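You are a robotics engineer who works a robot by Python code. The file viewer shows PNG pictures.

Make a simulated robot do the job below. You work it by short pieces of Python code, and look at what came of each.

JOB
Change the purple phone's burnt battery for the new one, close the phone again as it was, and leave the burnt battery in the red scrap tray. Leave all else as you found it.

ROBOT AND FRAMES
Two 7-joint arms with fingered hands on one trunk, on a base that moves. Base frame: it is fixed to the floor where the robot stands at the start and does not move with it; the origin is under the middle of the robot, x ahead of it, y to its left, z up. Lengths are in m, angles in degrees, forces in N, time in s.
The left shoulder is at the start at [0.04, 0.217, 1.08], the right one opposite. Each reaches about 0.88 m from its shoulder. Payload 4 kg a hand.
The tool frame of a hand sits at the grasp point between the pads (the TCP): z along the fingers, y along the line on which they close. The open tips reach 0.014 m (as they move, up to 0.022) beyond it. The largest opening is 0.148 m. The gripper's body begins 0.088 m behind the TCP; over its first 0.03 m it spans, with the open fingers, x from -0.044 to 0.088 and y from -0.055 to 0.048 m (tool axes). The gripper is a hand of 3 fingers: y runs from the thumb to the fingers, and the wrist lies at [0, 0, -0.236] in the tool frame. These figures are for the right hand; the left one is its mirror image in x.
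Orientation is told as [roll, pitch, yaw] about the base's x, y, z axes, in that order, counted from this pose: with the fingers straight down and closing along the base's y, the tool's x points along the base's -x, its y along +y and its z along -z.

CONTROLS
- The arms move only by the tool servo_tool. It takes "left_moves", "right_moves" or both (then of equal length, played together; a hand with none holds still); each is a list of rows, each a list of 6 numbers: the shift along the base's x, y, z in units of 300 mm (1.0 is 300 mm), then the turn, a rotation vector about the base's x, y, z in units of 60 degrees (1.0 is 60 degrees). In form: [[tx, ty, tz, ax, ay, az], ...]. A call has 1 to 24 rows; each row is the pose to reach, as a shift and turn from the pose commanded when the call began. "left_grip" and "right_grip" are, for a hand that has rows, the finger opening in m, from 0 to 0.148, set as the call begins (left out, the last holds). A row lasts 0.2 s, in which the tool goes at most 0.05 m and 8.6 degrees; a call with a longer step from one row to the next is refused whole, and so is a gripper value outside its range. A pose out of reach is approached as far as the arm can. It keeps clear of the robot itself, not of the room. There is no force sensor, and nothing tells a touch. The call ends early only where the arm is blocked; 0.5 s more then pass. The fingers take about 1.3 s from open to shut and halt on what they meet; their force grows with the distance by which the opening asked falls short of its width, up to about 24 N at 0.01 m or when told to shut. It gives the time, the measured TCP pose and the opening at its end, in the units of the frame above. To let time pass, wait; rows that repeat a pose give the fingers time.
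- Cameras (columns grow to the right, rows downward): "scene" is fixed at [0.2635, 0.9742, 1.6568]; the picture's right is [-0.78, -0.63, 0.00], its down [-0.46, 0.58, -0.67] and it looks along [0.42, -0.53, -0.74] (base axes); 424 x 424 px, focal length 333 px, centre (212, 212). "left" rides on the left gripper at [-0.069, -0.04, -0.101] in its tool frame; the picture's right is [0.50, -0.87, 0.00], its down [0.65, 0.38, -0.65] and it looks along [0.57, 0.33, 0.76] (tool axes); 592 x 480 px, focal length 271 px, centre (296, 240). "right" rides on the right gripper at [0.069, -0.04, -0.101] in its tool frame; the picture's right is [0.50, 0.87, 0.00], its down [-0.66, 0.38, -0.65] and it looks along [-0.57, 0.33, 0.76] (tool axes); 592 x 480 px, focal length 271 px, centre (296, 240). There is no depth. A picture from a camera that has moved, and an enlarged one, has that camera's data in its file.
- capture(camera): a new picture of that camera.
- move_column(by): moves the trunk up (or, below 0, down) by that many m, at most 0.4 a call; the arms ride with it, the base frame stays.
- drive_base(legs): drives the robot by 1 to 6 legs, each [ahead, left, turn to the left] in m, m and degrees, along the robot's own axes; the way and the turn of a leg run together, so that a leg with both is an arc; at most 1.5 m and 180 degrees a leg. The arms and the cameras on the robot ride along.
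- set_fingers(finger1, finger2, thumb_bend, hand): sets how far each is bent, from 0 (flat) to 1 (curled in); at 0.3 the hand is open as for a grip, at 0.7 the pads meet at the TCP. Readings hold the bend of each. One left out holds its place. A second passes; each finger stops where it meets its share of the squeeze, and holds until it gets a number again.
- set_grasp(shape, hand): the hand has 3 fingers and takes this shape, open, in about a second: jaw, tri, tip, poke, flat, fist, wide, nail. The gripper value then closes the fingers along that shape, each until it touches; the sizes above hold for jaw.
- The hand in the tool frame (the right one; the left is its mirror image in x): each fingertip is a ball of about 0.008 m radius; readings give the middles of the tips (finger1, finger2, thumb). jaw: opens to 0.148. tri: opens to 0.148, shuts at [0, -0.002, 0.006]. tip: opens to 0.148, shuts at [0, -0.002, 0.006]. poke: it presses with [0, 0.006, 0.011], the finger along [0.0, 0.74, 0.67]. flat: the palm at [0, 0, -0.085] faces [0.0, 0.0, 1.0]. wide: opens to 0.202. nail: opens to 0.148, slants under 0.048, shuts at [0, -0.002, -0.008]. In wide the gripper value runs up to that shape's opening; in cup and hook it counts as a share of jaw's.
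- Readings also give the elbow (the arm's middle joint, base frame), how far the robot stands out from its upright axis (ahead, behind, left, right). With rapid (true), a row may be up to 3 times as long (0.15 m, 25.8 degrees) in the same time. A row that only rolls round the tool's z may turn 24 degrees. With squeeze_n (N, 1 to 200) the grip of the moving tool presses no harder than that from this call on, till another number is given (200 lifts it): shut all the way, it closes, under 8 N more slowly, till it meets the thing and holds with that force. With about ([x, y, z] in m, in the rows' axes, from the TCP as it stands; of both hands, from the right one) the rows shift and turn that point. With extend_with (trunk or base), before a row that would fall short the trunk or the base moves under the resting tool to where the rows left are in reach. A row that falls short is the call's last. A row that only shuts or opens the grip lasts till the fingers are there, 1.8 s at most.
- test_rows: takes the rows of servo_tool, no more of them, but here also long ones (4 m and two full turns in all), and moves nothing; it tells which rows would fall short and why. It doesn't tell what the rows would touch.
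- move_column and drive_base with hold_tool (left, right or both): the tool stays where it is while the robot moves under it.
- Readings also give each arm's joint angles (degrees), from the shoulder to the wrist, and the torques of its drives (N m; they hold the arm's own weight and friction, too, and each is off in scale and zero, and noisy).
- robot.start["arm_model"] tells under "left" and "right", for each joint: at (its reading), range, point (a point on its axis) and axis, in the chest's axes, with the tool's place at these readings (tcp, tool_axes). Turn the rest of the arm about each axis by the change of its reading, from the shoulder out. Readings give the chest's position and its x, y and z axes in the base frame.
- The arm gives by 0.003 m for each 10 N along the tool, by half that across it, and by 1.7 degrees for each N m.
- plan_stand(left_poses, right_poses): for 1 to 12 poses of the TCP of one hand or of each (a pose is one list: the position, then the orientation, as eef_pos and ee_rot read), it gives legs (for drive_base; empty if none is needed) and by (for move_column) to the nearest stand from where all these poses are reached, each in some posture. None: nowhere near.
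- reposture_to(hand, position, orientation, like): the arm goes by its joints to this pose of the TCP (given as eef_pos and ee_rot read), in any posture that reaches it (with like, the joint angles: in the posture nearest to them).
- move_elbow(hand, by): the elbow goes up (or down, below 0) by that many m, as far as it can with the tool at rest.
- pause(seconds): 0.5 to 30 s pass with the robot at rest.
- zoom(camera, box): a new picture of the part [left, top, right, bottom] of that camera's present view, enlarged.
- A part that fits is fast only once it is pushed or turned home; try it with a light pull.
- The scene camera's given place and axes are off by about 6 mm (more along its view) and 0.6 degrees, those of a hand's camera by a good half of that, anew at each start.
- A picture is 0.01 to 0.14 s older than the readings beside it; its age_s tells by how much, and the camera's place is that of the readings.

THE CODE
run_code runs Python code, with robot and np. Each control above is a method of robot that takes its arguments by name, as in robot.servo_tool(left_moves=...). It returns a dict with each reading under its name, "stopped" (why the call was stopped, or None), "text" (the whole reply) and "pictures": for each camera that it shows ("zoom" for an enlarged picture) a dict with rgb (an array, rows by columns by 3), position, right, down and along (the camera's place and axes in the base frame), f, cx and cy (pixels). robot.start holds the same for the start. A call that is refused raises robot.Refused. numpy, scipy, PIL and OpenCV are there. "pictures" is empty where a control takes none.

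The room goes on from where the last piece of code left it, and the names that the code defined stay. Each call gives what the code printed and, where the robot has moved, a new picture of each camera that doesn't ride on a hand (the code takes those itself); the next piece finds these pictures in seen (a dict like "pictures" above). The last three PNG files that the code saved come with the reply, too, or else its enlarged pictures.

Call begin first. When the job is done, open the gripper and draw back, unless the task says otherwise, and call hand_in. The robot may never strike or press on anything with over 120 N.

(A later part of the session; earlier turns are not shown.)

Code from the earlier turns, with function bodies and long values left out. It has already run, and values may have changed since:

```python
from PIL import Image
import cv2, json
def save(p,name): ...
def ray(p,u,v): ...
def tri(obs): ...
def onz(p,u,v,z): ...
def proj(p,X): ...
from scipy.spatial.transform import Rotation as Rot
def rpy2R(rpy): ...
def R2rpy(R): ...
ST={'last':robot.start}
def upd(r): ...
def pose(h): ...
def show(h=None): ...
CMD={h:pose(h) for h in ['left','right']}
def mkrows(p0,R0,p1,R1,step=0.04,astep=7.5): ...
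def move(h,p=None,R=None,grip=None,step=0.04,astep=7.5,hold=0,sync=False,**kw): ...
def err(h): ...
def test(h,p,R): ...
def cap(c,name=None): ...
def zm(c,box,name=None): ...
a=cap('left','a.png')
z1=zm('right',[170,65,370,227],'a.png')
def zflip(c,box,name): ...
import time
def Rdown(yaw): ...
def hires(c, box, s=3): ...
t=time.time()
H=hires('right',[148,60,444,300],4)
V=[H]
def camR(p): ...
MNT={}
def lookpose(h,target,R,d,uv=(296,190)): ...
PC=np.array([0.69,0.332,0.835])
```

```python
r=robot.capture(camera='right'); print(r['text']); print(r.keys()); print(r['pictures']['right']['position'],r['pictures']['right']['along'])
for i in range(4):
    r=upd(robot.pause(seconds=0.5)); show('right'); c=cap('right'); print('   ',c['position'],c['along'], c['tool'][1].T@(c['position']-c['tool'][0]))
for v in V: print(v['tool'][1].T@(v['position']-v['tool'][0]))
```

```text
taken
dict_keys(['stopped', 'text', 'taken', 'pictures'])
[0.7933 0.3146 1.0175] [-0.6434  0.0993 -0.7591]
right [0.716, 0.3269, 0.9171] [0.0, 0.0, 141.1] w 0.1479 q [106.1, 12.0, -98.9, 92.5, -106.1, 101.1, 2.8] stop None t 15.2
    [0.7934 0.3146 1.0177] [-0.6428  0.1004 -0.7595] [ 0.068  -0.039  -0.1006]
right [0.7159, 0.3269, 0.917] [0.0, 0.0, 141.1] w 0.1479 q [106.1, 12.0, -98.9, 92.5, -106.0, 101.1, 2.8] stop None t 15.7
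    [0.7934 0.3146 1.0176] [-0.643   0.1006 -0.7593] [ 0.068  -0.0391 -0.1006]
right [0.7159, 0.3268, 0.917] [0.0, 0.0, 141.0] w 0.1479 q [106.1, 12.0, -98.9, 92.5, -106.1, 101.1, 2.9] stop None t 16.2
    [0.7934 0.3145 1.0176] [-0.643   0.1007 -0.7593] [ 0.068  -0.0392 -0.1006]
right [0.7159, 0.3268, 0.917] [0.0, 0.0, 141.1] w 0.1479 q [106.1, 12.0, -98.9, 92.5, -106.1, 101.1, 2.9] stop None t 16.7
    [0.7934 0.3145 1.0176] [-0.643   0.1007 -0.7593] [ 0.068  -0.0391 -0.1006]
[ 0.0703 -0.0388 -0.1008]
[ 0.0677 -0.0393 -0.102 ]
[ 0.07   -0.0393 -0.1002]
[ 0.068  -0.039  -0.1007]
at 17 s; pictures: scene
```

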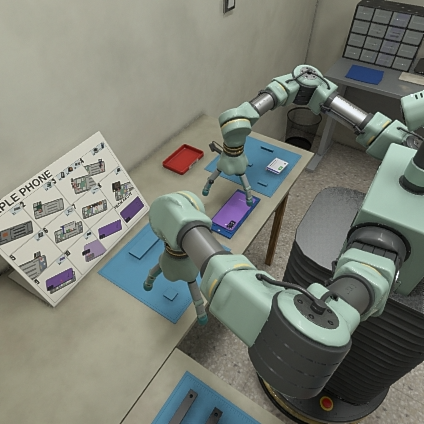

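```python
def Rt(yaw,ax=None,ang=0):
    R=Rdown(yaw)
    if ax is not None: R=Rot.from_rotvec(np.array(ax,float)/np.linalg.norm(ax)*ang,degrees=True).as_matrix()@R
    return R
def campose_R(h,yaw,tilt):
    # tilt>0: camera looks more horizontally; about the camera's right axis
    R=Rdown(yaw); rr=R@MNT[h][1][:,0]
    return Rot.from_rotvec(rr*(-tilt),degrees=True).as_matrix()@R
for yaw,tilt,d in [(141,-22,0.26),(96,-20,0.28),(96,0,0.32),(40,-25,0.25),(-10,-15,0.25),(-10,18,0.25)]:
    R=campose_R('right',yaw,tilt); p=lookpose('right',PC,R,d); 
    print(yaw,tilt,p,R2rpy(R),(R@MNT['right'][1][:,2]))
```

```text
141 -22 [0.6912 0.333  0.9711] [-11.4152  18.9355 139.1044] [-0.317   0.0496 -0.9471]
96 -20 [0.6964 0.3252 0.9907] [-10.3093  17.2339  94.4465] [-0.2084  0.2858 -0.9354]
96 0 [0.7392 0.2662 1.0126] [ 0.  0. 96.] [-0.3838  0.5275 -0.7579]
40 -25 [0.6935 0.3382 0.961 ] [-13.1176  21.4751  37.5182] [ 0.0921  0.2547 -0.9626]
-10 -15 [0.6763 0.3258 0.9603] [ -7.6275  12.9557 -10.8577] [ 0.4076  0.1489 -0.901 ]
-10 18 [0.6145 0.3033 0.932 ] [  9.2266 -15.5246 -11.272 ] [ 0.803   0.2925 -0.5192]
at 17 s; pictures: none, as the robot has not moved
```

```python
for yaw,tilt,d in [(141,-22,0.26),(96,-20,0.28),(96,0,0.32),(40,-25,0.25),(-10,-15,0.25),(-10,18,0.25)]:
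    R=campose_R('right',yaw,tilt); p=lookpose('right',PC,R,d); 
    r=move('right',p,R); upd(robot.pause(seconds=0.5)); show('right'); print(err('right'))
    if r['stopped']: break
    V.append(hires('right',[148,50,444,290],4))
save(V[-3],'a.png');save(V[-1],'c.png')
```

```text
right [0.6906, 0.3331, 0.972] [-11.5, 18.8, 139.1] w 0.1479 q [116.5, 8.5, -98.9, 109.8, -119.7, 104.2, 22.6] stop None t 18.5
(array([-0.5647,  0.1141,  0.8857]), array([0.1493, 0.0499, 0.023 ]))
right [0.6946, 0.3249, 0.9904] [-10.2, 17.3, 94.4] w 0.1479 q [117.7, 2.1, -100.6, 92.7, -114.2, 119.7, 45.9] stop None t 21.0
(array([-1.8191, -0.2521, -0.276 ]), array([-0.0739,  0.0989, -0.079 ]))
right [0.7361, 0.2659, 1.0122] [0.3, 0.0, 96.0] w 0.1479 q [113.6, 19.4, -94.6, 88.9, -105.8, 114.8, 32.0] stop None t 22.7
(array([-3.1419, -0.3142, -0.4455]), array([-0.0314,  0.2984, -0.    ]))
right [0.6918, 0.3373, 0.961] [-13.3, 21.5, 37.3] w 0.1479 q [111.8, -6.8, -107.1, 68.3, -109.6, 134.2, 76.7] stop None t 25.6
(array([-1.6919, -0.9298, -0.0222]), array([-0.1499, -0.0833, -0.1514]))
right [0.6755, 0.3248, 0.9609] [-7.6, 13.1, -10.9] w 0.1479 q [100.6, 8.4, -85.2, 83.2, -114.1, 130.8, 137.7] stop None t 28.1
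(array([-0.8491, -1.0125,  0.5686]), array([ 0.0535,  0.1367, -0.0485]))
right [0.6125, 0.3009, 0.9328] [9.1, -15.5, -11.2] w 0.1479 q [92.0, 15.1, -75.8, 131.4, -144.0, 130.2, 173.4] stop None t 30.2
(array([-1.9558, -2.4191,  0.8306]), array([-0.1149,  0.0479,  0.0381]))
at 30 s; pictures: scene, a.png, c.png
```

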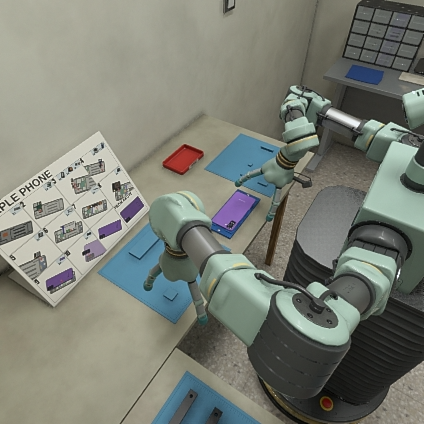

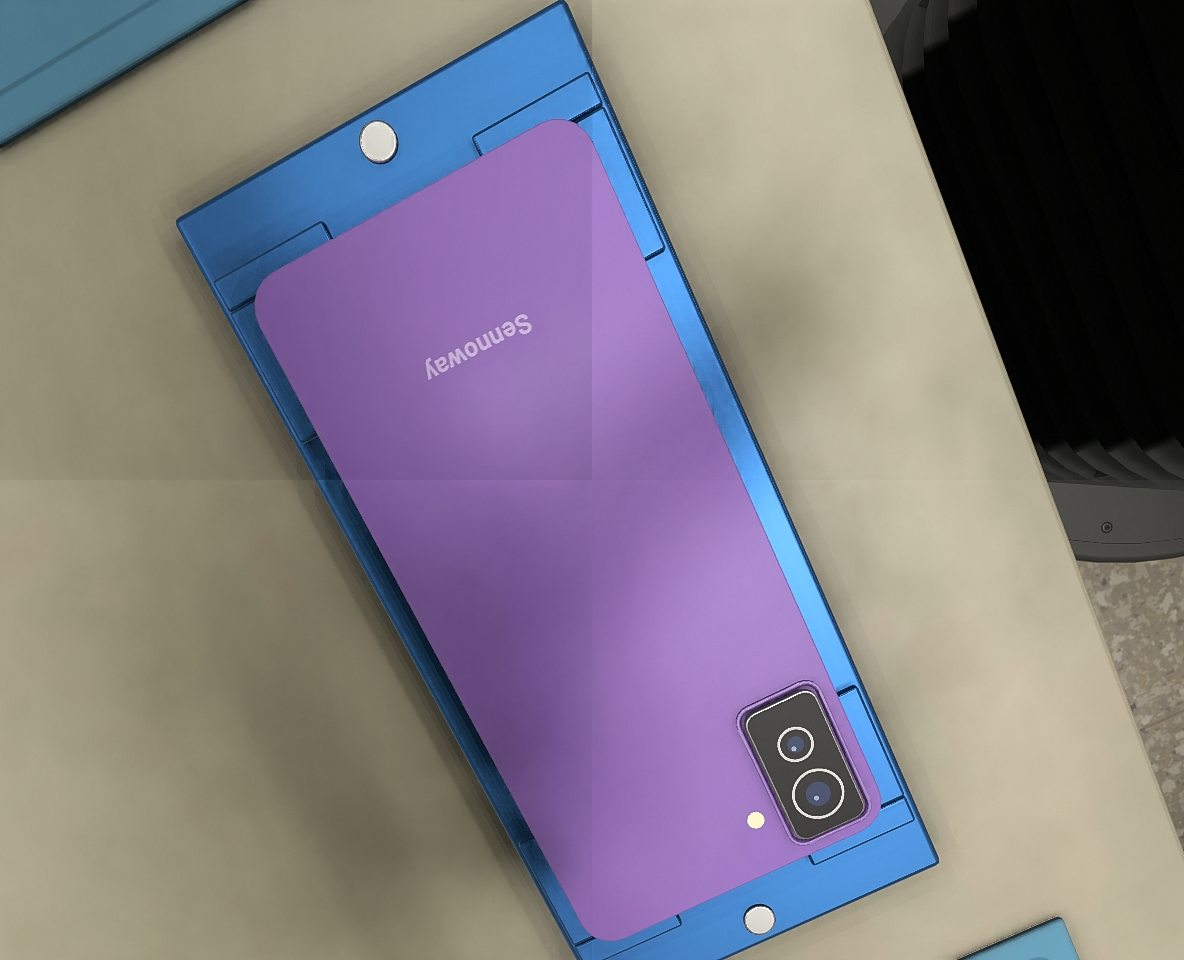

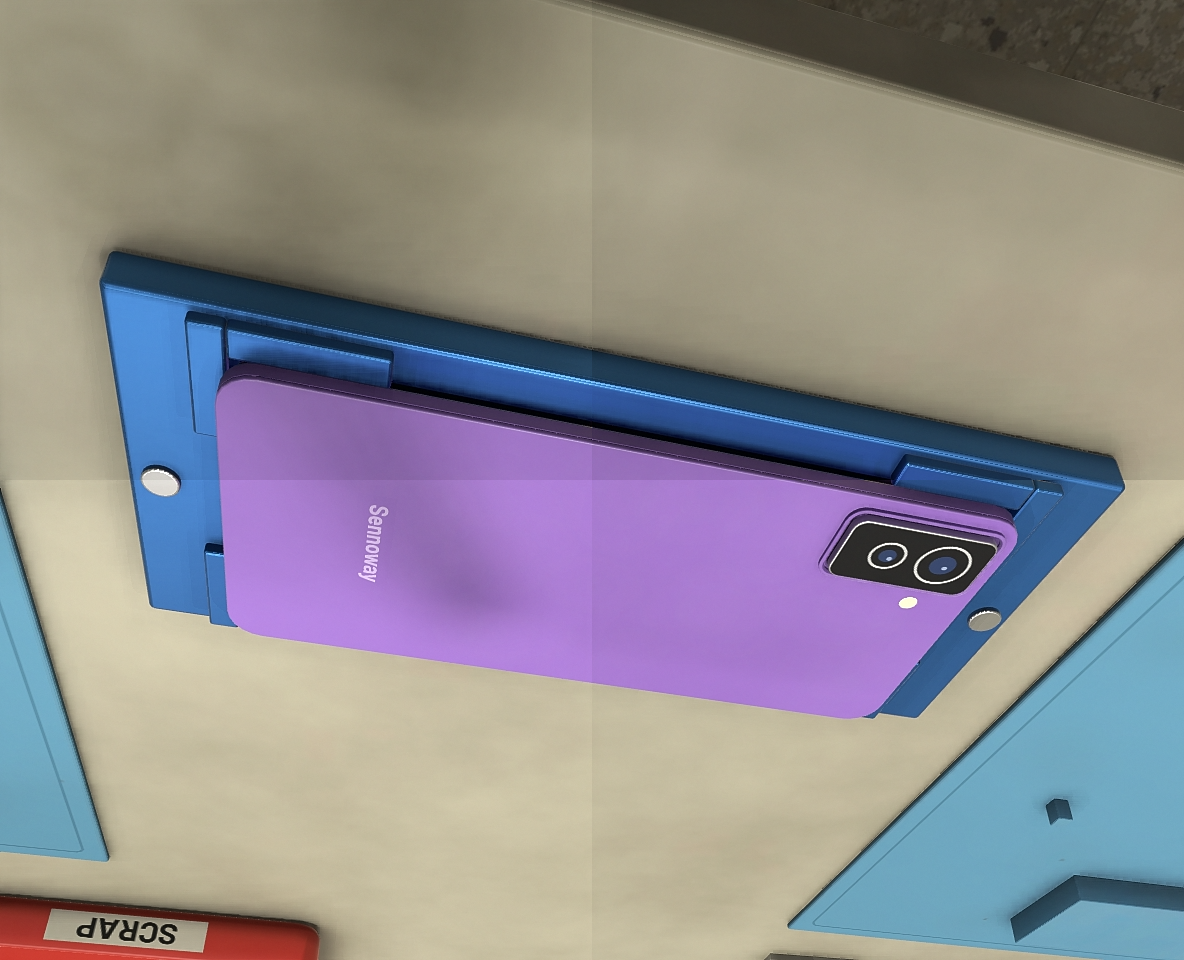

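```python
from scipy.optimize import least_squares
CAL={'right':np.zeros(7),'left':np.zeros(7)}
def cc(p,cal=None):
    # corrected camera
    if 'cam' not in p: return p
    c=CAL[p['cam']] if cal is None else cal
    R=camR(p); U,_,Wt=np.linalg.svd(R); R=U@Wt
    pos=np.array(p['position'])+R@c[:3]; R=R@Rot.from_rotvec(c[3:6]).as_matrix()
    if 'dd' in p and cal is None:
        pos=pos+p['dd'][:3]; R=Rot.from_rotvec(p['dd'][3:]).as_matrix()@R
    q=dict(p); q.pop('cam'); q.update(position=pos,right=R[:,0],down=R[:,1],along=R[:,2],f=p['f']*(1+c[6])); return q
def projN(p,X):
    p=cc(p); D=np.asarray(X)-np.array(p['position']); a=D@np.array(p['along'])
    return np.stack([p['cx']+p['f']*(D@np.array(p['right']))/a,p['cy']+p['f']*(D@np.array(p['down']))/a],-1)
TY=np.radians(6.0); EA=np.array([np.cos(TY),np.sin(TY),0]); EB=np.array([-np.sin(TY),np.cos(TY),0]); EZ=np.array([0,0,1.])
def ortho(p,C,w,h,res):
    # picture as seen from the robot from above: right = -EB, up = +EA
    nu,nv=int(round(w/res)),int(round(h/res))
    uu,vv=np.meshgrid((np.arange(nu)+0.5-nu/2)*res,(np.arange(nv)+0.5-nv/2)*res)
    X=np.array(C)-uu[...,None]*EB-vv[...,None]*EA
    m=projN(p,X).astype(np.float32)-0.5
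    return cv2.remap(p['rgb'],m[...,0],m[...,1],cv2.INTER_CUBIC,borderValue=0)
F={}
for n,o in {'F':[(0,940,662),(3,247,638),(7,756,820),(9,908,602)],'L1':[(0,992,617),(3,280,703),(7,818,793),(9,942,566)],'L2':[(0,944,591),(3,339,690),(7,795,744),(9,887,555)],
  'SL':[(0,993,717),(3,111,606),(7,759,919),(9,985,620)],'SR':[(0,181,310),(3,1106,365),(7,378,141),(9,160,482)],'T':[(0,410,444),(3,854,447),(7,479,345),(9,374,543)]}.items():
    X,e=tri([(V[i],u,v) for i,u,v in o]); F[n]=X; print(n,X,np.array(e)*1000)
ims=[ortho(v,[0.69,0.332,F['F'][2]],0.22,0.11,0.0004) for v in V]
Image.fromarray(np.vstack([np.hstack(ims[i:i+2]) for i in range(0,10,2)])).save('a.png')
```

```text
F [0.6742 0.403  0.8388] [1.0107 0.9806 0.3405 1.3685]
L1 [0.6585 0.4009 0.8412] [1.0482 1.0928 0.3661 1.3903]
L2 [0.6599 0.3876 0.841 ] [0.9575 1.073  0.2697 1.3794]
SL [0.6813 0.4318 0.8311] [1.1429 0.9401 0.2841 1.2676]
SR [0.7024 0.2349 0.8309] [0.5658 1.4092 0.3596 1.5748]
T [0.6972 0.2808 0.8385] [0.6252 1.2046 0.6488 1.4043]
at 30 s; pictures: a.png
```

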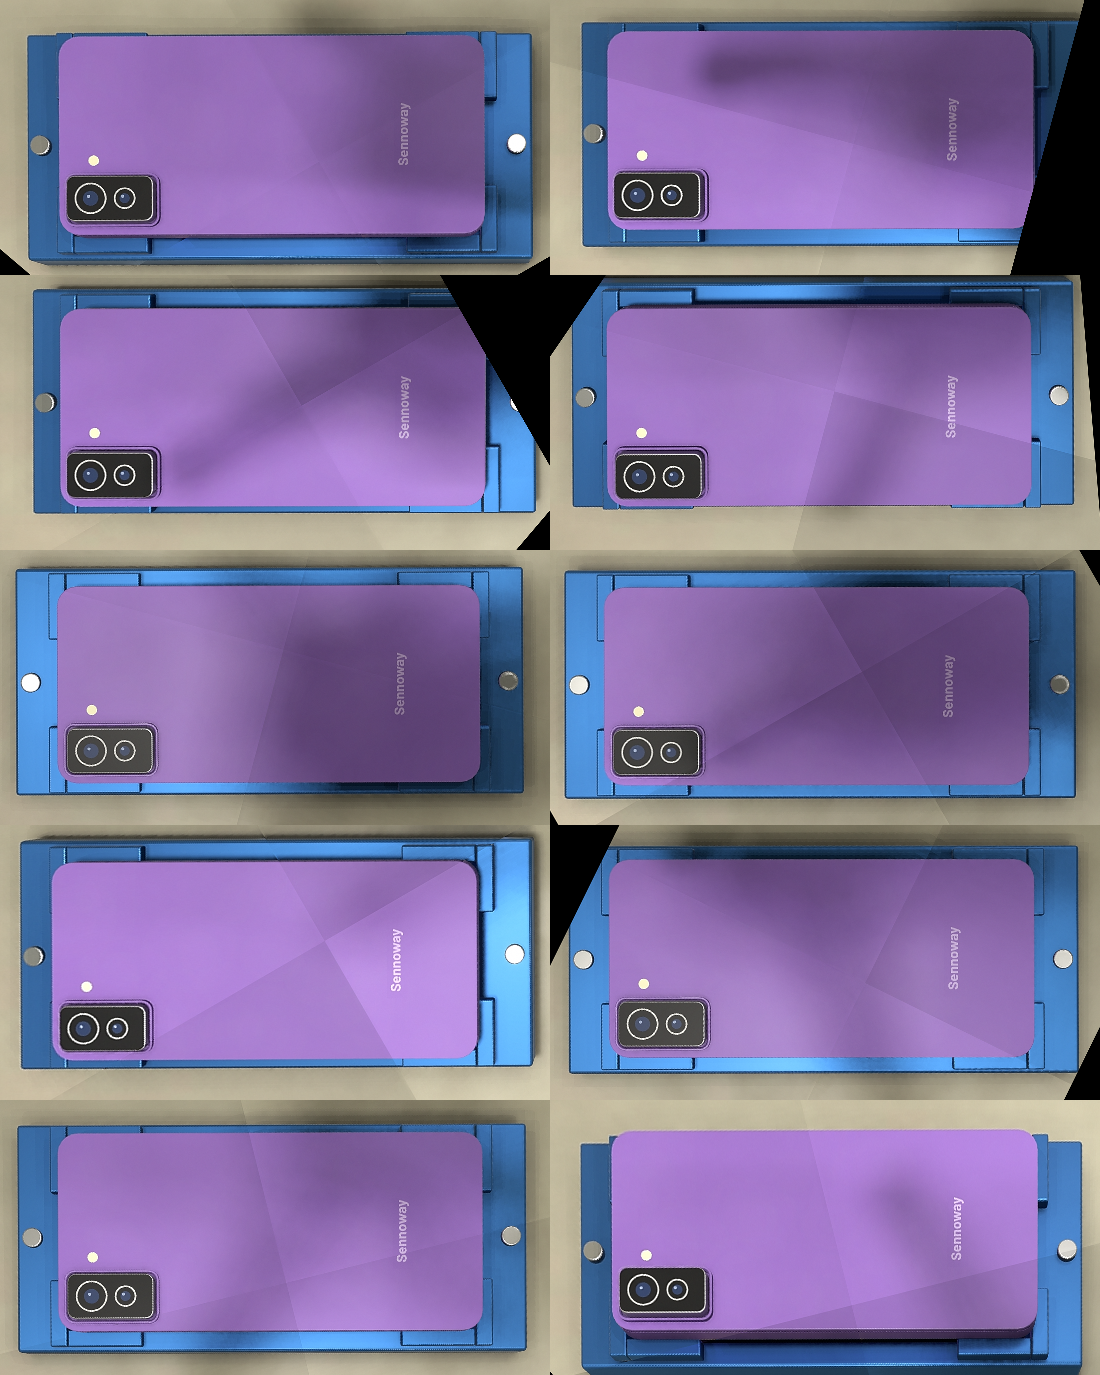

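```python
F['T1']=F['T']-EA*0.007; F['T2']=F['T']+EA*0.007
FS={'F':0.007,'L1':0.0135,'L2':0.0105,'T1':0.012,'T2':0.012,'SL':0.011,'SR':0.011}
def feat_img(im,n):
    im=im.astype(np.float32)
    if n[0]=='S': g=np.clip((im[...,0]+1)/(im[...,2]+1),0.35,0.8)
    else: g=im.mean(-1)
    return g
REF={}
def match(p,n,X,search=0.005,res=0.0001):
    s=FS[n]; T=REF[n]; I=feat_img(ortho(p,X,s+2*search,s+2*search,res),n)
    m=cv2.matchTemplate(I,T,cv2.TM_CCOEFF_NORMED); m=np.nan_to_num(m); j,i=np.unravel_index(m.argmax(),m.shape)
    if not(0<i<m.shape[1]-1 and 0<j<m.shape[0]-1): return None,0
    di=0.5*(m[j,i-1]-m[j,i+1])/(m[j,i-1]-2*m[j,i]+m[j,i+1]); dj=0.5*(m[j-1,i]-m[j+1,i])/(m[j-1,i]-2*m[j,i]+m[j+1,i])
    du=(i+di-(m.shape[1]-1)/2)*res; dv=(j+dj-(m.shape[0]-1)/2)*res
    return projN(p,X-du*EB-dv*EA),m[j,i]
refv=V[7]
for n,uv in {'F':(756,820),'L1':(818,793),'L2':(795,744),'SL':(759,919),'SR':(378,141),'T1':(505,331),'T2':(452,358)}.items():
    X=onz(cc(refv),*uv,F[n][2]); REF[n]=feat_img(ortho(refv,X,FS[n],FS[n],0.0001),n); F[n]=X
def getobs(V):
    O=[]
    for k,v in enumerate(V):
        for n in FS:
            uv,s=match(v,n,F[n])
            if s>0.75 and 30<uv[0]<v['rgb'].shape[1]-30 and 30<uv[1]<v['rgb'].shape[0]-30: O.append((k,n,uv,s))
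    return O
O=getobs(V); print(len(O),[(k,n,round(float(s),2)) for k,n,uv,s in O if s<0.9])
names=list(FS)
def ba(V,O,sp=0.0005,sr=0.001,fixf=True,fixpts=False):
    def un(x): return x[:7],x[7:7+3*len(names)].reshape(-1,3),x[7+3*len(names):].reshape(-1,6)
    def res(x,raw=False):
        c,P,D=un(x); out=[]; cams=[]
        for k,v in enumerate(V):
            q=cc(v,c); q['position']=q['position']+D[k,:3]; Rr=Rot.from_rotvec(D[k,3:]).as_matrix()
            for a_ in ('right','down','along'): q[a_]=Rr@q[a_]
            cams.append(q)
        for k,n,uv,s in O: out+=list((projN(cams[k],P[names.index(n)])-uv)/0.4)
        if raw: return np.array(out)*0.4
        out+=list((D[:,:3]/sp).ravel())+list((D[:,3:]/sr).ravel())+list(c[:3]/0.004)+list(c[3:6]/0.008)+[c[6]/(1e-5 if fixf else 0.01)]
        if fixpts: out+=list(((P-np.array([F[n] for n in names]))/1e-5).ravel())
        return np.array(out)
    x0=np.concatenate([np.zeros(7),np.array([F[n] for n in names]).ravel(),np.zeros(6*len(V))])
    s=least_squares(res,x0,x_scale=1e-3,loss='soft_l1'); c,P,D=un(s.x)
    cov=np.linalg.inv(s.jac.T@s.jac)
    print('rms px',np.sqrt(np.mean(res(s.x,True)**2)),'cal mm',c[:3]*1000,'deg',np.degrees(c[3:6]),'f',c[6],'sd',np.sqrt(np.diag(cov))[:10]*1000)
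    return c,P,D
for sp,sr in [(1e-6,1e-6),(0.0005,0.001)]:
  for ff in (True,False):
    c,P,D=ba(V,O,sp,sr,ff)
print(P); print(np.hstack([D[:,:3]*1000,np.degrees(D[:,3:])]))
```

```text
68 [(1, 'SL', 0.84)]
rms px 2.9001703182844394 cal mm [0.9952 6.3627 3.0925] deg [ 1.5404 -0.123   0.1293] f -1.6934304838428495e-07 sd [0.154  0.3529 0.7634 0.8907 0.8711 2.437  0.01   0.2115 0.2389 0.223 ]
rms px 2.8634863608259784 cal mm [0.6473 5.0815 6.0506] deg [ 0.8609 -0.0758  0.1651] f -0.04856045284001555 sd [0.2076 0.3675 0.9123 1.3989 0.9796 2.2071 4.6051 0.2139 0.4439 0.2897]
rms px 0.07912641374543396 cal mm [ 1.0049 -0.285   1.975 ] deg [ 0.1006 -0.0791  0.1401] f -1.4763987601060831e-08 sd [0.5165 0.8255 1.7164 1.949  2.2686 2.924  0.01   0.4242 0.5555 1.1253]
rms px 0.07673957581098424 cal mm [ 1.0141 -0.1474  2.1257] deg [ 0.0926 -0.0821  0.1345] f -0.004032777661256595 sd [0.5157 0.8426 1.726  1.9499 2.2634 2.9073 5.2851 0.4299 0.654  1.1166]
[[0.6737 0.4028 0.8392]
 [0.6581 0.4007 0.8415]
 [0.6596 0.3875 0.8415]
 [0.6899 0.2807 0.8394]
 [0.7024 0.2818 0.8394]
 [0.6809 0.4311 0.8313]
 [0.7014 0.236  0.8315]]
[[ 0.9805  0.2246 -0.0919  0.0001 -0.0236 -0.0343]
 [-0.7786 -0.1442  0.1207  0.0148  0.018  -0.0036]
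 [-0.1482  1.2082  0.2636  0.0627  0.0103  0.0632]
 [-0.9287  0.0733  0.3988 -0.0146  0.0317 -0.0488]
 [-0.0726 -0.0806  0.8423 -0.0081  0.0098 -0.045 ]
 [ 1.1574 -0.5631 -0.4234 -0.0317 -0.0349  0.0967]
 [ 0.5971 -1.0694 -0.1074 -0.0485 -0.031  -0.043 ]
 [ 0.4277  0.3859 -0.4312  0.0083 -0.0221  0.0679]
 [-0.2836 -0.8108 -0.0486 -0.0095  0.0114 -0.0252]
 [-0.3582  0.8111 -0.2167  0.0072  0.0253  0.0648]]
at 30 s; pictures: none, as the robot has not moved
```

```python
mo=np.array([v['tool'][1].T@(v['position']-v['tool'][0]) for v in V]); print(mo*1000, mo.mean(0), mo.std(0))
mr=Rot.from_matrix(np.array([v['tool'][1].T@camR(v) for v in V])); mm=mr.mean(); print(mm.as_matrix().T); print((mr*mm.inv()).as_rotvec(degrees=True))
nom=np.array([0.069,-0.04,-0.101])
for k,v in enumerate(V):
    d=(v['tool'][0]+v['tool'][1]@nom)-v['position']; print(d*1000,D[k,:3]*1000)
```

```text
[[  70.2564  -38.8269 -100.8455]
 [  67.6921  -39.2609 -102.0197]
 [  69.9507  -39.3108 -100.1729]
 [  67.975   -38.9969 -100.6682]
 [  67.2152  -38.1413  -99.974 ]
 [  67.878   -37.7202 -101.671 ]
 [  68.0023  -38.9768 -101.6055]
 [  68.3624  -39.8836 -101.1729]
 [  69.3144  -38.1633 -100.6544]
 [  68.5047  -40.6476 -100.2646]] [ 0.0685 -0.039  -0.1009] [0.001  0.0008 0.0007]
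[[ 0.5001  0.866  -0.0001]
 [-0.6558  0.3786 -0.6532]
 [-0.5656  0.3267  0.7572]]
[[-0.0319  0.0269 -0.0622]
 [ 0.1348  0.0105  0.1134]
 [ 0.0117 -0.0016  0.0483]
 [ 0.1517  0.1597 -0.0654]
 [-0.002   0.0593 -0.0418]
 [-0.0575 -0.0732  0.0916]
 [-0.0045 -0.1734 -0.0981]
 [-0.1483  0.1035 -0.0104]
 [ 0.0169 -0.0202 -0.0215]
 [-0.0709 -0.0914  0.0461]]
[ 1.3706 -1.038   0.1503] [ 0.9805  0.2246 -0.0919]
[-0.2526 -1.4807 -1.02  ] [-0.7786 -0.1442  0.1207]
[0.5884 1.0221 0.8197] [-0.1482  1.2082  0.2636]
[1.428  0.1374 0.33  ] [-0.9287  0.0733  0.3988]
[2.0006 0.4062 1.8777] [-0.0726 -0.0806  0.8423]
[ 2.4437 -0.963   0.0886] [ 1.1574 -0.5631 -0.4234]
[ 1.1187 -0.8857 -0.6108] [ 0.5971 -1.0694 -0.1074]
[-0.4205 -0.5127  0.102 ] [ 0.4277  0.3859 -0.4312]
[ 0.0954 -1.8258  0.499 ] [-0.2836 -0.8108 -0.0486]
[-0.5838  0.6489  0.666 ] [-0.3582  0.8111 -0.2167]
at 30 s; pictures: none, as the robot has not moved
```

```python
CAL['right']=c.copy(); CAL['right'][6]=0
def zf(c_,box,name,s=1.75):
    z=zm(c_,box); Image.fromarray(z['rgb'][::-1,::-1]).resize((int(592*s),int(480*s)),Image.LANCZOS).save(name); return z
za=zf('right',[185,115,255,172],'a.png')
zb=zf('right',[345,150,425,215],'b.png')
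```

```text
at 30 s; pictures: a.png, b.png
```

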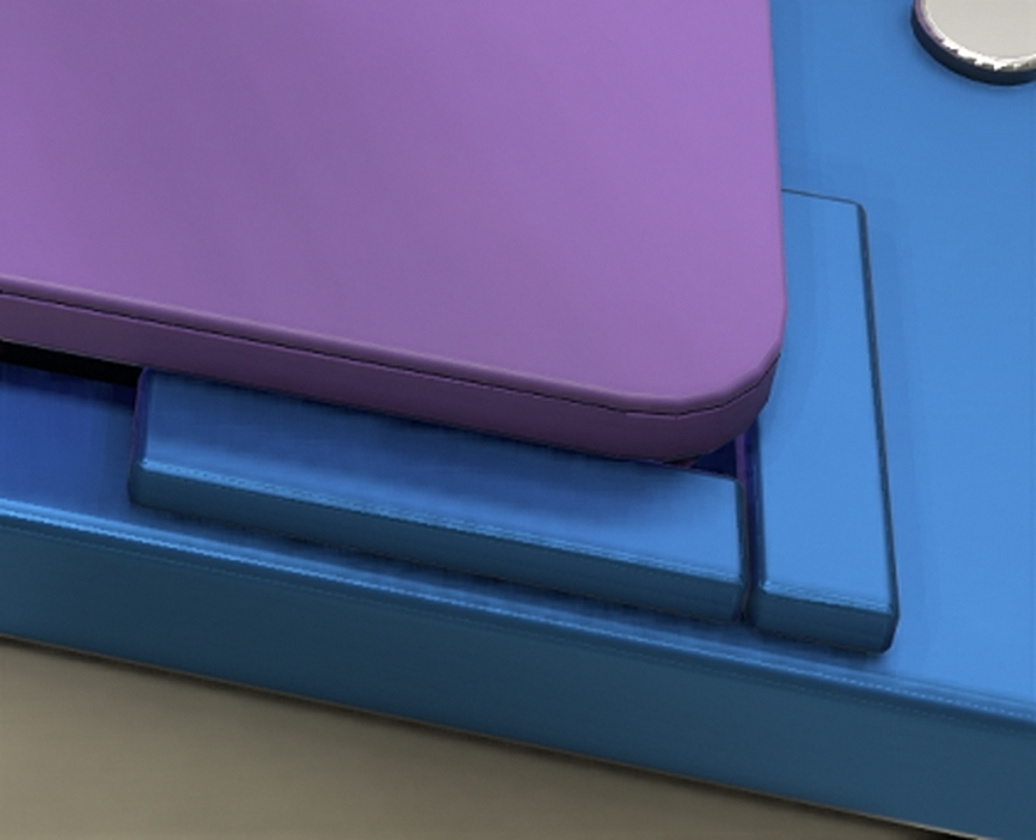

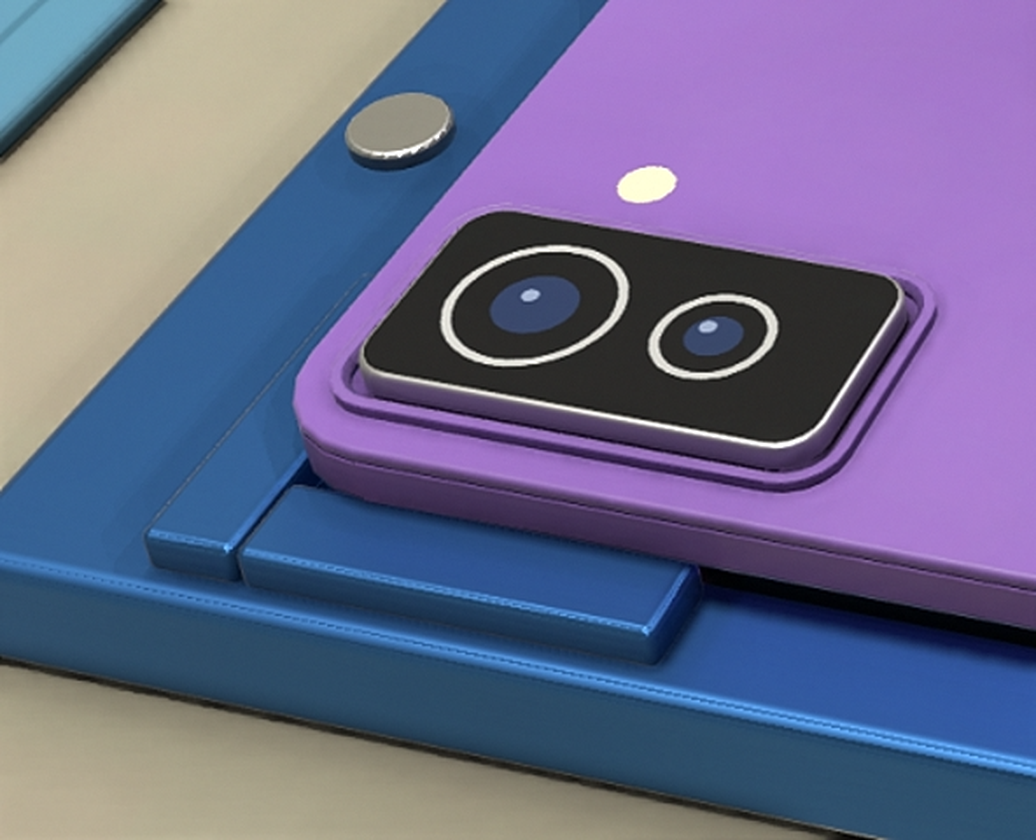

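```python
for k,v in enumerate(V): v['dd']=D[k]
for n,X in zip(names,P): F[n]=X
za['dd']=D[9]; zb['dd']=D[9]
def T2W(a,b,z): return np.array([0.69,0.332,0])+a*EA+b*EB+z*EZ
def W2T(X): d=np.array(X)-np.array([0.69,0.332,0]); return np.array([d@EA,d@EB,d[2]])
for n in names: print(n,W2T(F[n])*1000)
def grid(im,C,res,step=0.01,lab=True):
    im=im.copy(); h,w=im.shape[:2]; t=W2T(C); ov=im.copy()
    for b_ in np.arange(np.ceil((t[1]-w*res/2)/step),(t[1]+w*res/2)/step):
        u=int(round(w/2-(b_*step-t[1])/res-0.5)); cv2.line(ov,(u,0),(u,h),(255,255,0),1)
        if lab: cv2.putText(im,'%d'%round(b_*step*1000),(u+2,12),0,0.4,(255,0,0),1);cv2.putText(ov,'%d'%round(b_*step*1000),(u+2,12),0,0.4,(255,0,0),1)
    for a_ in np.arange(np.ceil((t[0]-h*res/2)/step),(t[0]+h*res/2)/step):
        v=int(round(h/2-(a_*step-t[0])/res-0.5)); cv2.line(ov,(0,v),(w,v),(255,255,0),1)
        if lab: cv2.putText(im,'%d'%round(a_*step*1000),(2,v-2),0,0.4,(255,0,0),1);cv2.putText(ov,'%d'%round(a_*step*1000),(2,v-2),0,0.4,(255,0,0),1)
    return cv2.addWeighted(im,0.7,ov,0.3,0)
def og(p,a,b,z,w,h,res,step=0.01):
    C=T2W(a,b,z); return grid(ortho(p,C,w,h,res),C,res,step)
Image.fromarray(np.vstack([og(V[4],0,0,0.8393,0.22,0.11,0.0002),og(V[8],0,0,0.8393,0.22,0.11,0.0002)])).save('a.png')
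# side elevation on the plane a=const
def elev(p,a,b,z,w,h,res):
    nu,nv=int(w/res),int(h/res)
    uu,vv=np.meshgrid((np.arange(nu)+0.5-nu/2)*res,(np.arange(nv)+0.5-nv/2)*res)
    X=T2W(a,b,z)-uu[...,None]*EB-vv[...,None]*EZ
    m=projN(p,X).astype(np.float32)-0.5
    im=cv2.remap(p['rgb'],m[...,0],m[...,1],cv2.INTER_CUBIC)
    for zz in np.arange(np.ceil((z-h/2)*500),(z+h/2)*500):
        v=int(nv/2-(zz/500-z)/res); cv2.line(im,(0,v),(30,v),(255,255,0),1); cv2.putText(im,'%d'%(zz*2),(32,v+4),0,0.4,(255,255,0),1)
    return im
```

```text
F [ -8.7977  72.1609 839.2286]
L1 [-24.5704  71.6385 841.4567]
L2 [-24.4509  58.326  841.4643]
T1 [ -5.4895 -51.0227 839.3915]
T2 [  7.0904 -51.2493 839.4006]
SL [  1.3133  99.5528 831.3417]
SR [  1.3254 -96.698  831.549 ]
at 30 s; pictures: a.png
```

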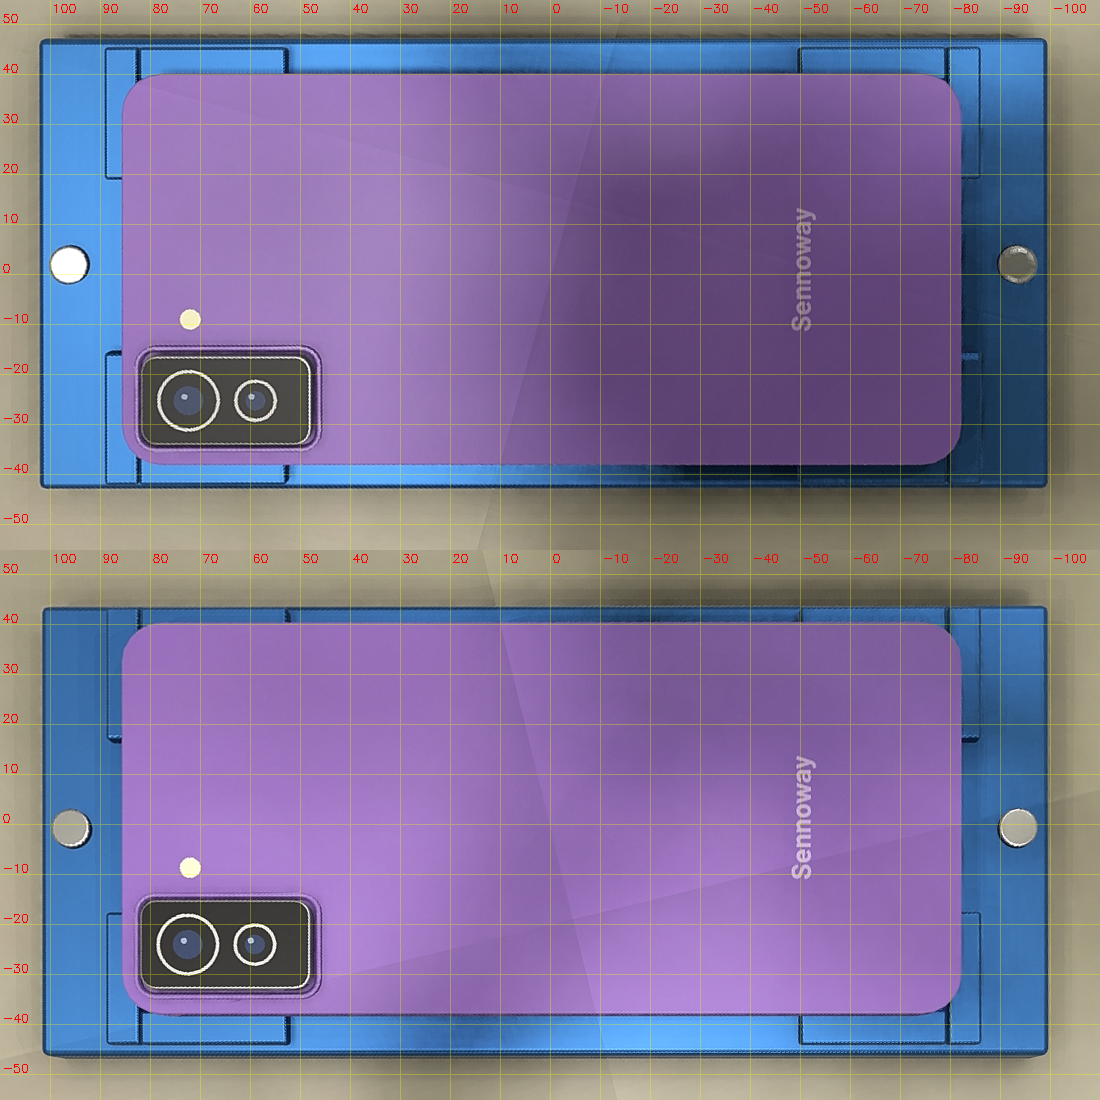

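```python
Image.fromarray(np.vstack([elev(za,-0.0381,-0.062,0.834,0.05,0.02,0.00005),elev(za,-0.0435,-0.062,0.830,0.05,0.02,0.00005),elev(za,-0.0465,-0.062,0.826,0.05,0.02,0.00005)])).save('a.png')
Image.fromarray(np.vstack([og(V[4],0,0,0.833,0.22,0.11,0.0002),og(V[8],0,0,0.833,0.22,0.11,0.0002)])).save('b.png')
```

```text
at 30 s; pictures: a.png, b.png
```

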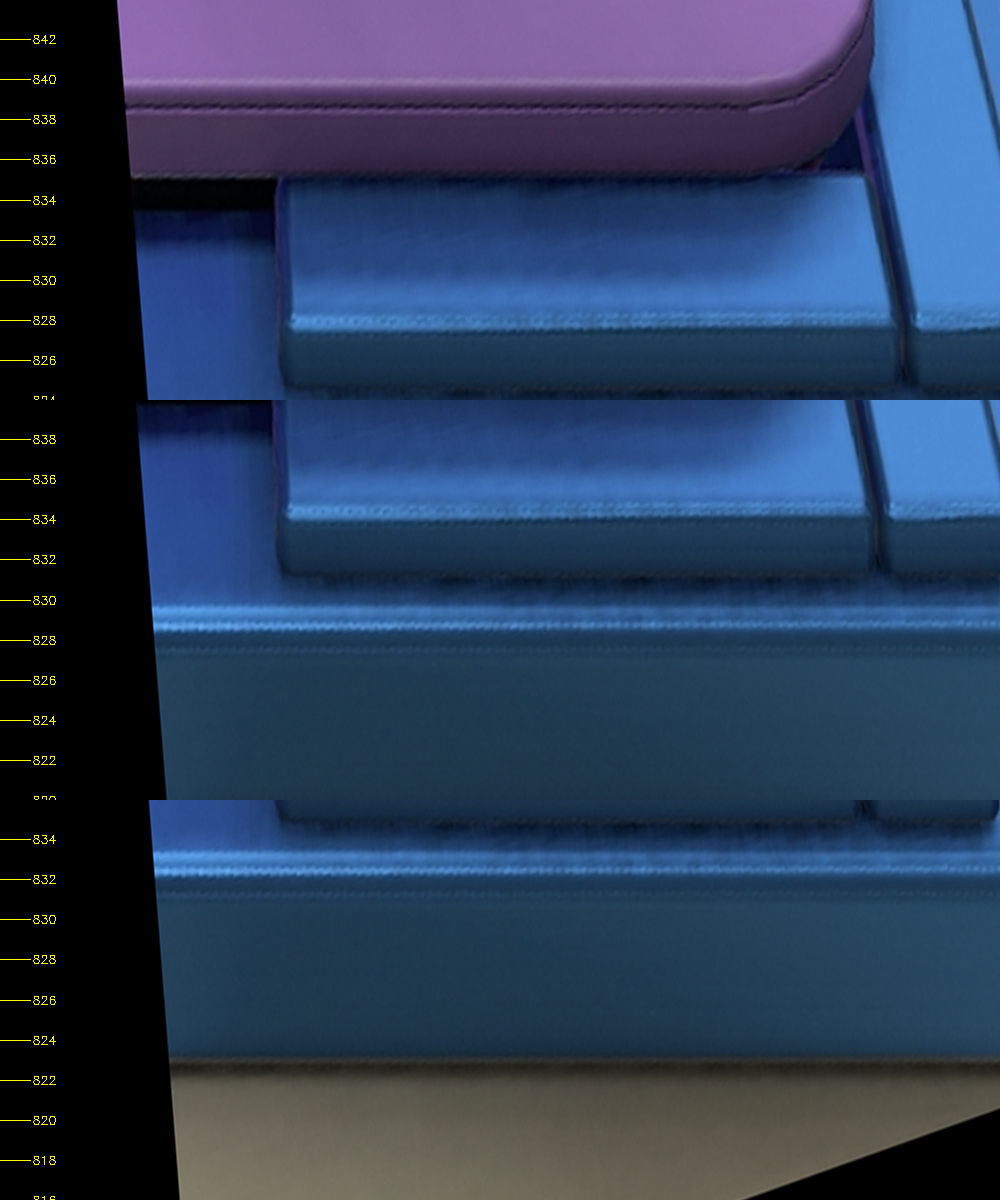

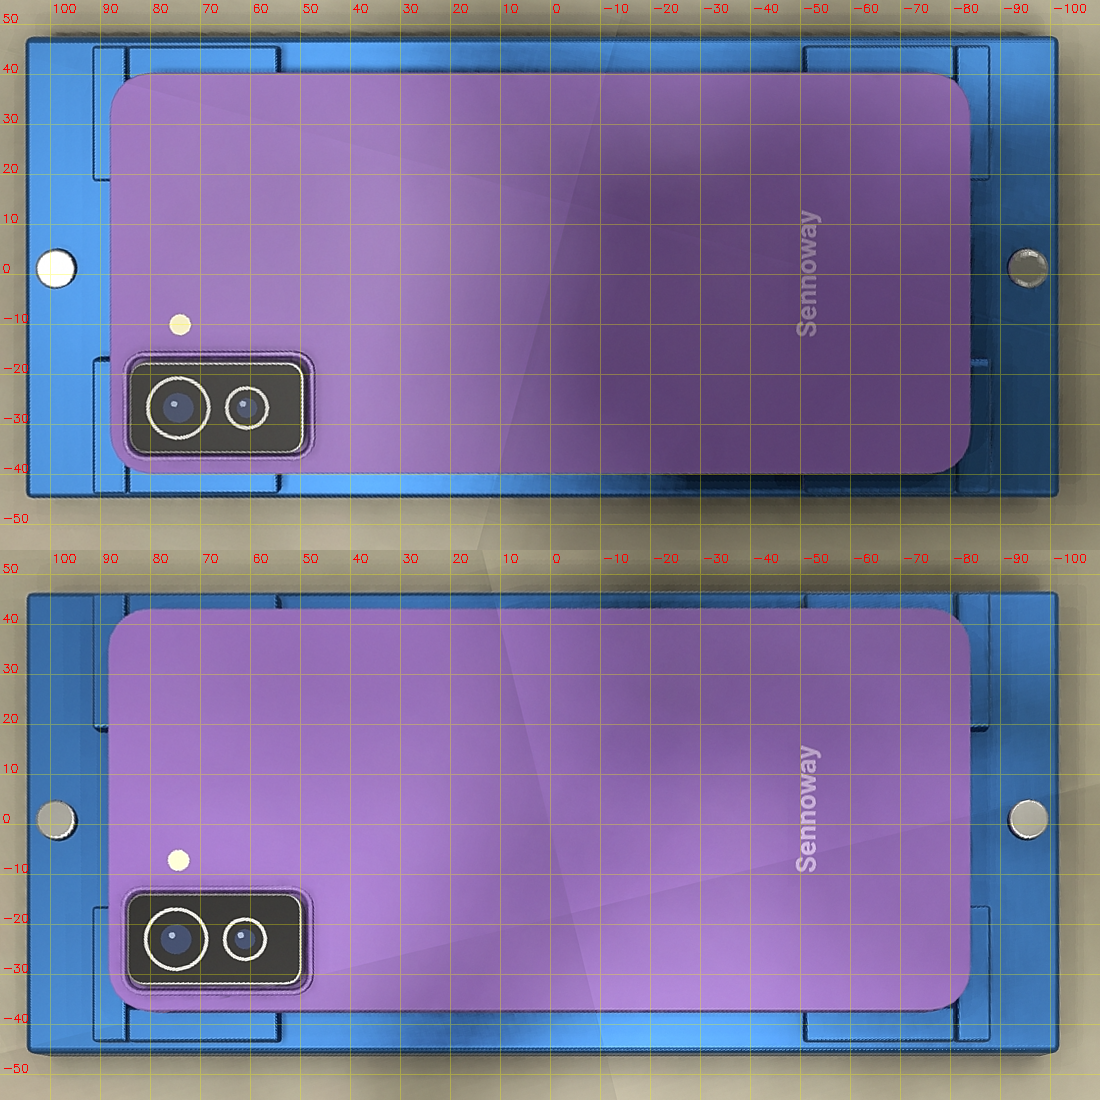

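```python
move('right',[0.66,0.28,0.99],Rdown(40)); move('right',[0.66,0.28,0.99],Rdown(96)); show('right')
def grip(h,w,n=1,**kw):
    r=upd(robot.servo_tool(**{h+'_moves':[[0]*6]*n,h+'_grip':float(w)},**kw)); return r
def fing(h):
    r=ST['last']; t=np.array(r[h+'_fingertips'])*1000
    print(h,r[h+'_shape'],'w',r[h+'_grip_width'],'bend',r[h+'_bend'],'r',np.round(np.hypot(t[:,0],t[:,1]),1),'z',t[:,2],'xy',t[:,:2].ravel())
for w in [0.13,0.11,0.09,0.07,0.05,0.03,0.015,0.0]:
    grip('right',w,3); fing('right')
cap('right','a.png')
upd(robot.set_grasp(shape='nail',hand='right')); fing('right')
for w in [0.11,0.09,0.07,0.06,0.05,0.045,0.04,0.03,0.02,0.01,0.0]:
    grip('right',w,3); fing('right')
    if w==0.03: cap('right','b.png')
cap('right','c.png');
```

```text
right [0.6592, 0.2779, 0.991] [0.3, 0.2, 96.2] w 0.1479 q [108.3, 20.0, -86.6, 106.7, -109.3, 115.8, 49.9] stop None t 34.6
right jaw w 0.129 bend [0.35, 0.35, 0.35] r [72.9 72.2 73.3] z [6.1 6.  6.3] xy [ 63.   36.7 -62.7  35.8   0.2 -73.3]
right jaw w 0.1092 bend [0.4, 0.4, 0.41] r [63.4 62.8 63.8] z [6.  5.7 5.9] xy [ 55.4  30.8 -54.5  31.2   0.2 -63.8]
right jaw w 0.0895 bend [0.46, 0.46, 0.46] r [52.7 53.2 53.3] z [6.8 6.2 6.4] xy [ 45.5  26.5 -46.2  26.3   1.1 -53.3]
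right jaw w 0.07 bend [0.51, 0.51, 0.51] r [42.5 43.  43.2] z [5.5 4.7 6. ] xy [ 37.   21.  -36.7  22.4  -0.4 -43.2]
right jaw w 0.0491 bend [0.57, 0.57, 0.57] r [32.3 32.9 32.9] z [6.3 5.8 5.8] xy [ 27.7  16.6 -28.   17.2   0.2 -32.9]
right jaw w 0.0307 bend [0.62, 0.62, 0.62] r [22.5 21.8 23.3] z [6.2 5.7 6.1] xy [ 19.4  11.4 -19.1  10.5   0.1 -23.3]
right jaw w 0.0145 bend [0.67, 0.67, 0.66] r [14.9 14.  15.4] z [4.8 4.3 6. ] xy [ 13.3   6.7 -12.2   6.8   0.8 -15.4]
right jaw w 0.0 bend [0.71, 0.71, 0.7] r [5.9 6.7 5.3] z [6.3 6.4 6. ] xy [ 4.5  3.8 -5.   4.4  0.4 -5.3]
right nail w 0.1383 bend [0.33, 0.33, 0.33] r [75.7 75.8 75.8] z [7.9 8.2 8.2] xy [ 65.3  38.3 -65.6  38.   -0.1 -75.8]
right nail w 0.1096 bend [0.4, 0.4, 0.41] r [63.5 62.2 63. ] z [6.2 6.  6.1] xy [ 54.8  32.1 -54.3  30.4   0.2 -63. ]
right nail w 0.0889 bend [0.46, 0.46, 0.46] r [51.9 51.7 52.2] z [6.  6.5 5.3] xy [ 44.9  26.  -44.7  26.   -0.4 -52.2]
right nail w 0.07 bend [0.52, 0.51, 0.5] r [42.8 43.6 42.9] z [4.7 4.7 4.8] xy [ 37.3  20.9 -37.4  22.4  -0.4 -42.9]
right nail w 0.0589 bend [0.56, 0.56, 0.46] r [37.5 37.3 37.2] z [-0.8 -1.1 -2.2] xy [ 32.   19.5 -31.7  19.7  -0.1 -37.2]
right nail w 0.0493 bend [0.6, 0.6, 0.5] r [32.1 31.9 33.2] z [-7.  -7.7 -6.6] xy [ 27.7  16.3 -27.7  15.9  -0.2 -33.2]
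right nail w 0.0466 bend [0.62, 0.62, 0.5] r [29.3 30.4 31.2] z [-8.3 -7.9 -8.3] xy [ 25.7  14.  -26.5  14.8   0.2 -31.2]
right nail w 0.0395 bend [0.64, 0.64, 0.52] r [27.3 27.4 27.5] z [-8.2 -7.4 -9.1] xy [ 23.6  13.8 -23.9  13.3   0.5 -27.5]
right nail w 0.0292 bend [0.67, 0.67, 0.55] r [23.1 22.8 23.2] z [-8.1 -7.6 -7.5] xy [ 20.4  10.9 -20.4  10.2   0.  -23.2]
right nail w 0.0198 bend [0.7, 0.7, 0.58] r [16.9 19.1 18.2] z [-8.8 -7.7 -8.4] xy [ 14.6   8.6 -16.7   9.3   0.5 -18.2]
right nail w 0.0098 bend [0.72, 0.73, 0.61] r [12.  12.6 12.6] z [-9.3 -8.7 -8.3] xy [ 10.7   5.5 -11.    6.1   0.  -12.6]
right nail w 0.0 bend [0.75, 0.75, 0.83] r [7.1 6.  5. ] z [-8.8 -7.7 -7.9] xy [ 5.9  4.  -4.4  4.1  0.  -5. ]
at 64 s; pictures: scene, a.png, b.png, c.png
```

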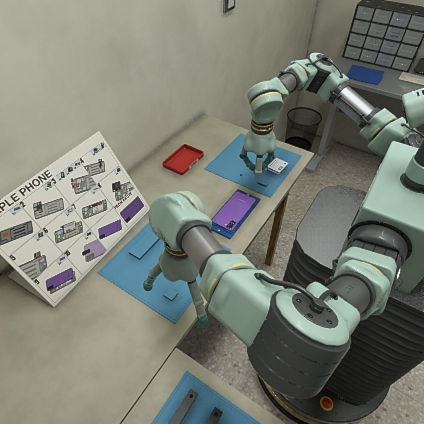

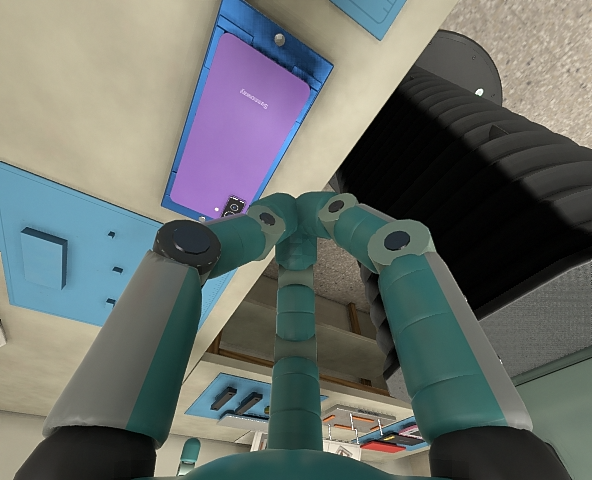

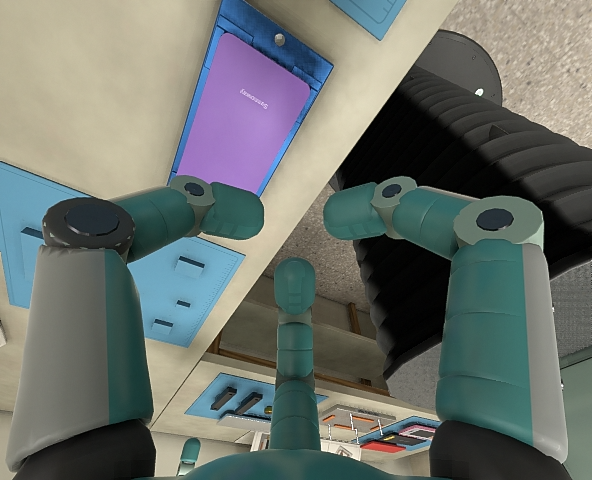

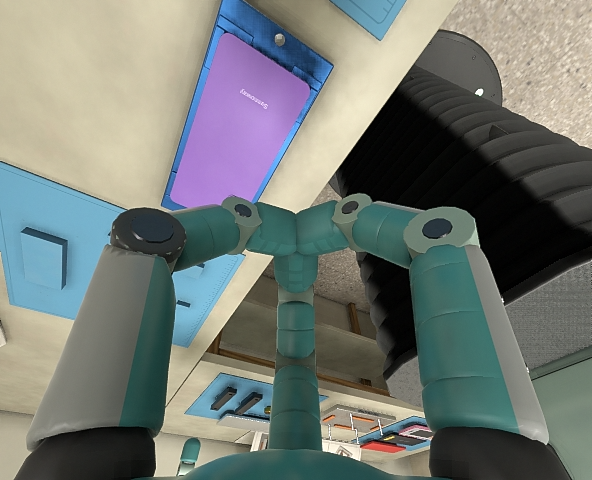

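```python
def mount(sg):
    t=np.radians(40.78); al=np.array([-0.8660*np.sin(t)*sg,0.5*np.sin(t),np.cos(t)]); rt=np.array([0.5,0.8660*sg,0]); dn=np.cross(al,rt)
    return np.array([0.0690*sg,-0.0398,-0.101]),np.array([rt,dn,al]).T
MNT={'right':mount(1),'left':mount(-1)}; print(MNT)
def camlook(h,az,el):
    # camera axis: azimuth az (deg, world), el degrees below the horizontal
    a_,e=np.radians(az),np.radians(el); al=np.array([np.cos(a_)*np.cos(e),np.sin(a_)*np.cos(e),-np.sin(e)])
    rt=np.array([-np.sin(a_),np.cos(a_),0]); dn=np.cross(al,rt)
    M=np.array([rt,dn,al]).T@MNT[h][1].T; U,_,Wt=np.linalg.svd(M); return U@Wt
print(R2rpy(camlook('right',36,49.2)),R2rpy(camlook('left',156,49.2)))
CMD['left']=pose('left')
RL=camlook('left',276,8); pL=lookpose('left',[0.66,0.28,0.985],RL,0.28,(296,200)); print(pL,R2rpy(RL))
print(test('left',[0.60,0.62,1.02],Rdown(126)))
```

```text
{'right': (array([ 0.069 , -0.0398, -0.101 ]), array([[ 0.5   , -0.6558, -0.5656],
       [ 0.866 ,  0.3786,  0.3266],
       [ 0.    , -0.6531,  0.7572]])), 'left': (array([-0.069 , -0.0398, -0.101 ]), array([[ 0.5   ,  0.6558,  0.5656],
       [-0.866 ,  0.3786,  0.3266],
       [ 0.    , -0.6531,  0.7572]]))}
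[ 0.0103 -0.0179  5.9993] [0.0103 0.0179 6.0007]
[0.6452 0.4214 1.0405] [ 23.6556  34.7971 133.5096]
every row is in reach
left fingertips at the last pose, as now bent (base frame): [[0.524, 0.652, 1.015], [0.607, 0.538, 1.015], [0.665, 0.667, 1.015]]
at 64 s; pictures: scene
```

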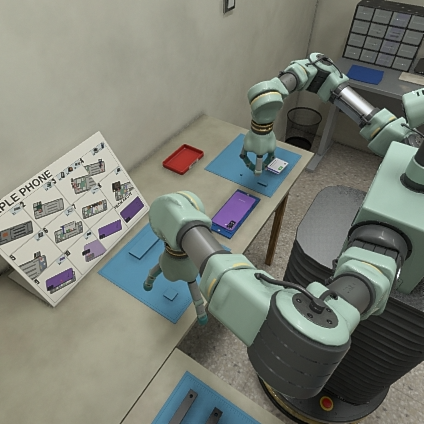

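```python
move('left',[0.60,0.62,1.02],Rdown(126)); 
pL=lookpose('left',[0.66,0.28,0.985],RL,0.30,(296,200))
move('left',pL,RL); show()
grip('right',0.03,3)
c_=cap('left'); Image.fromarray(c_['rgb'][::-1,::-1]).save('a.png')
uv=projN(c_,pose('right')[0]); print(uv)
zn=zf('left',[uv[0]-55,uv[1]-25,uv[0]+55,uv[1]+64],'b.png')
upd(robot.set_grasp(shape='jaw',hand='right')); grip('right',0.03,3)
zj=zf('left',[uv[0]-55,uv[1]-25,uv[0]+55,uv[1]+64],'c.png'); fing('right')
```

```text
left [0.6419, 0.4409, 1.0453] [23.6, 34.7, 133.3] w 0.148 q [-42.0, 130.6, 50.9, 114.1, -46.1, 58.9, 50.2] stop None t 70.0
right [0.6602, 0.2784, 0.9902] [0.2, 0.3, 96.0] w 0.0 q [108.2, 19.9, -86.6, 106.8, -109.4, 115.7, 50.2] stop None t 70.0
[297.9324 204.8316]
right jaw w 0.0309 bend [0.62, 0.62, 0.62] r [23.2 22.3 22.6] z [6.1 5.3 6.6] xy [ 20.2  11.5 -19.4  11.   -0.2 -22.6]
at 75 s; pictures: scene, a.png, b.png, c.png
```

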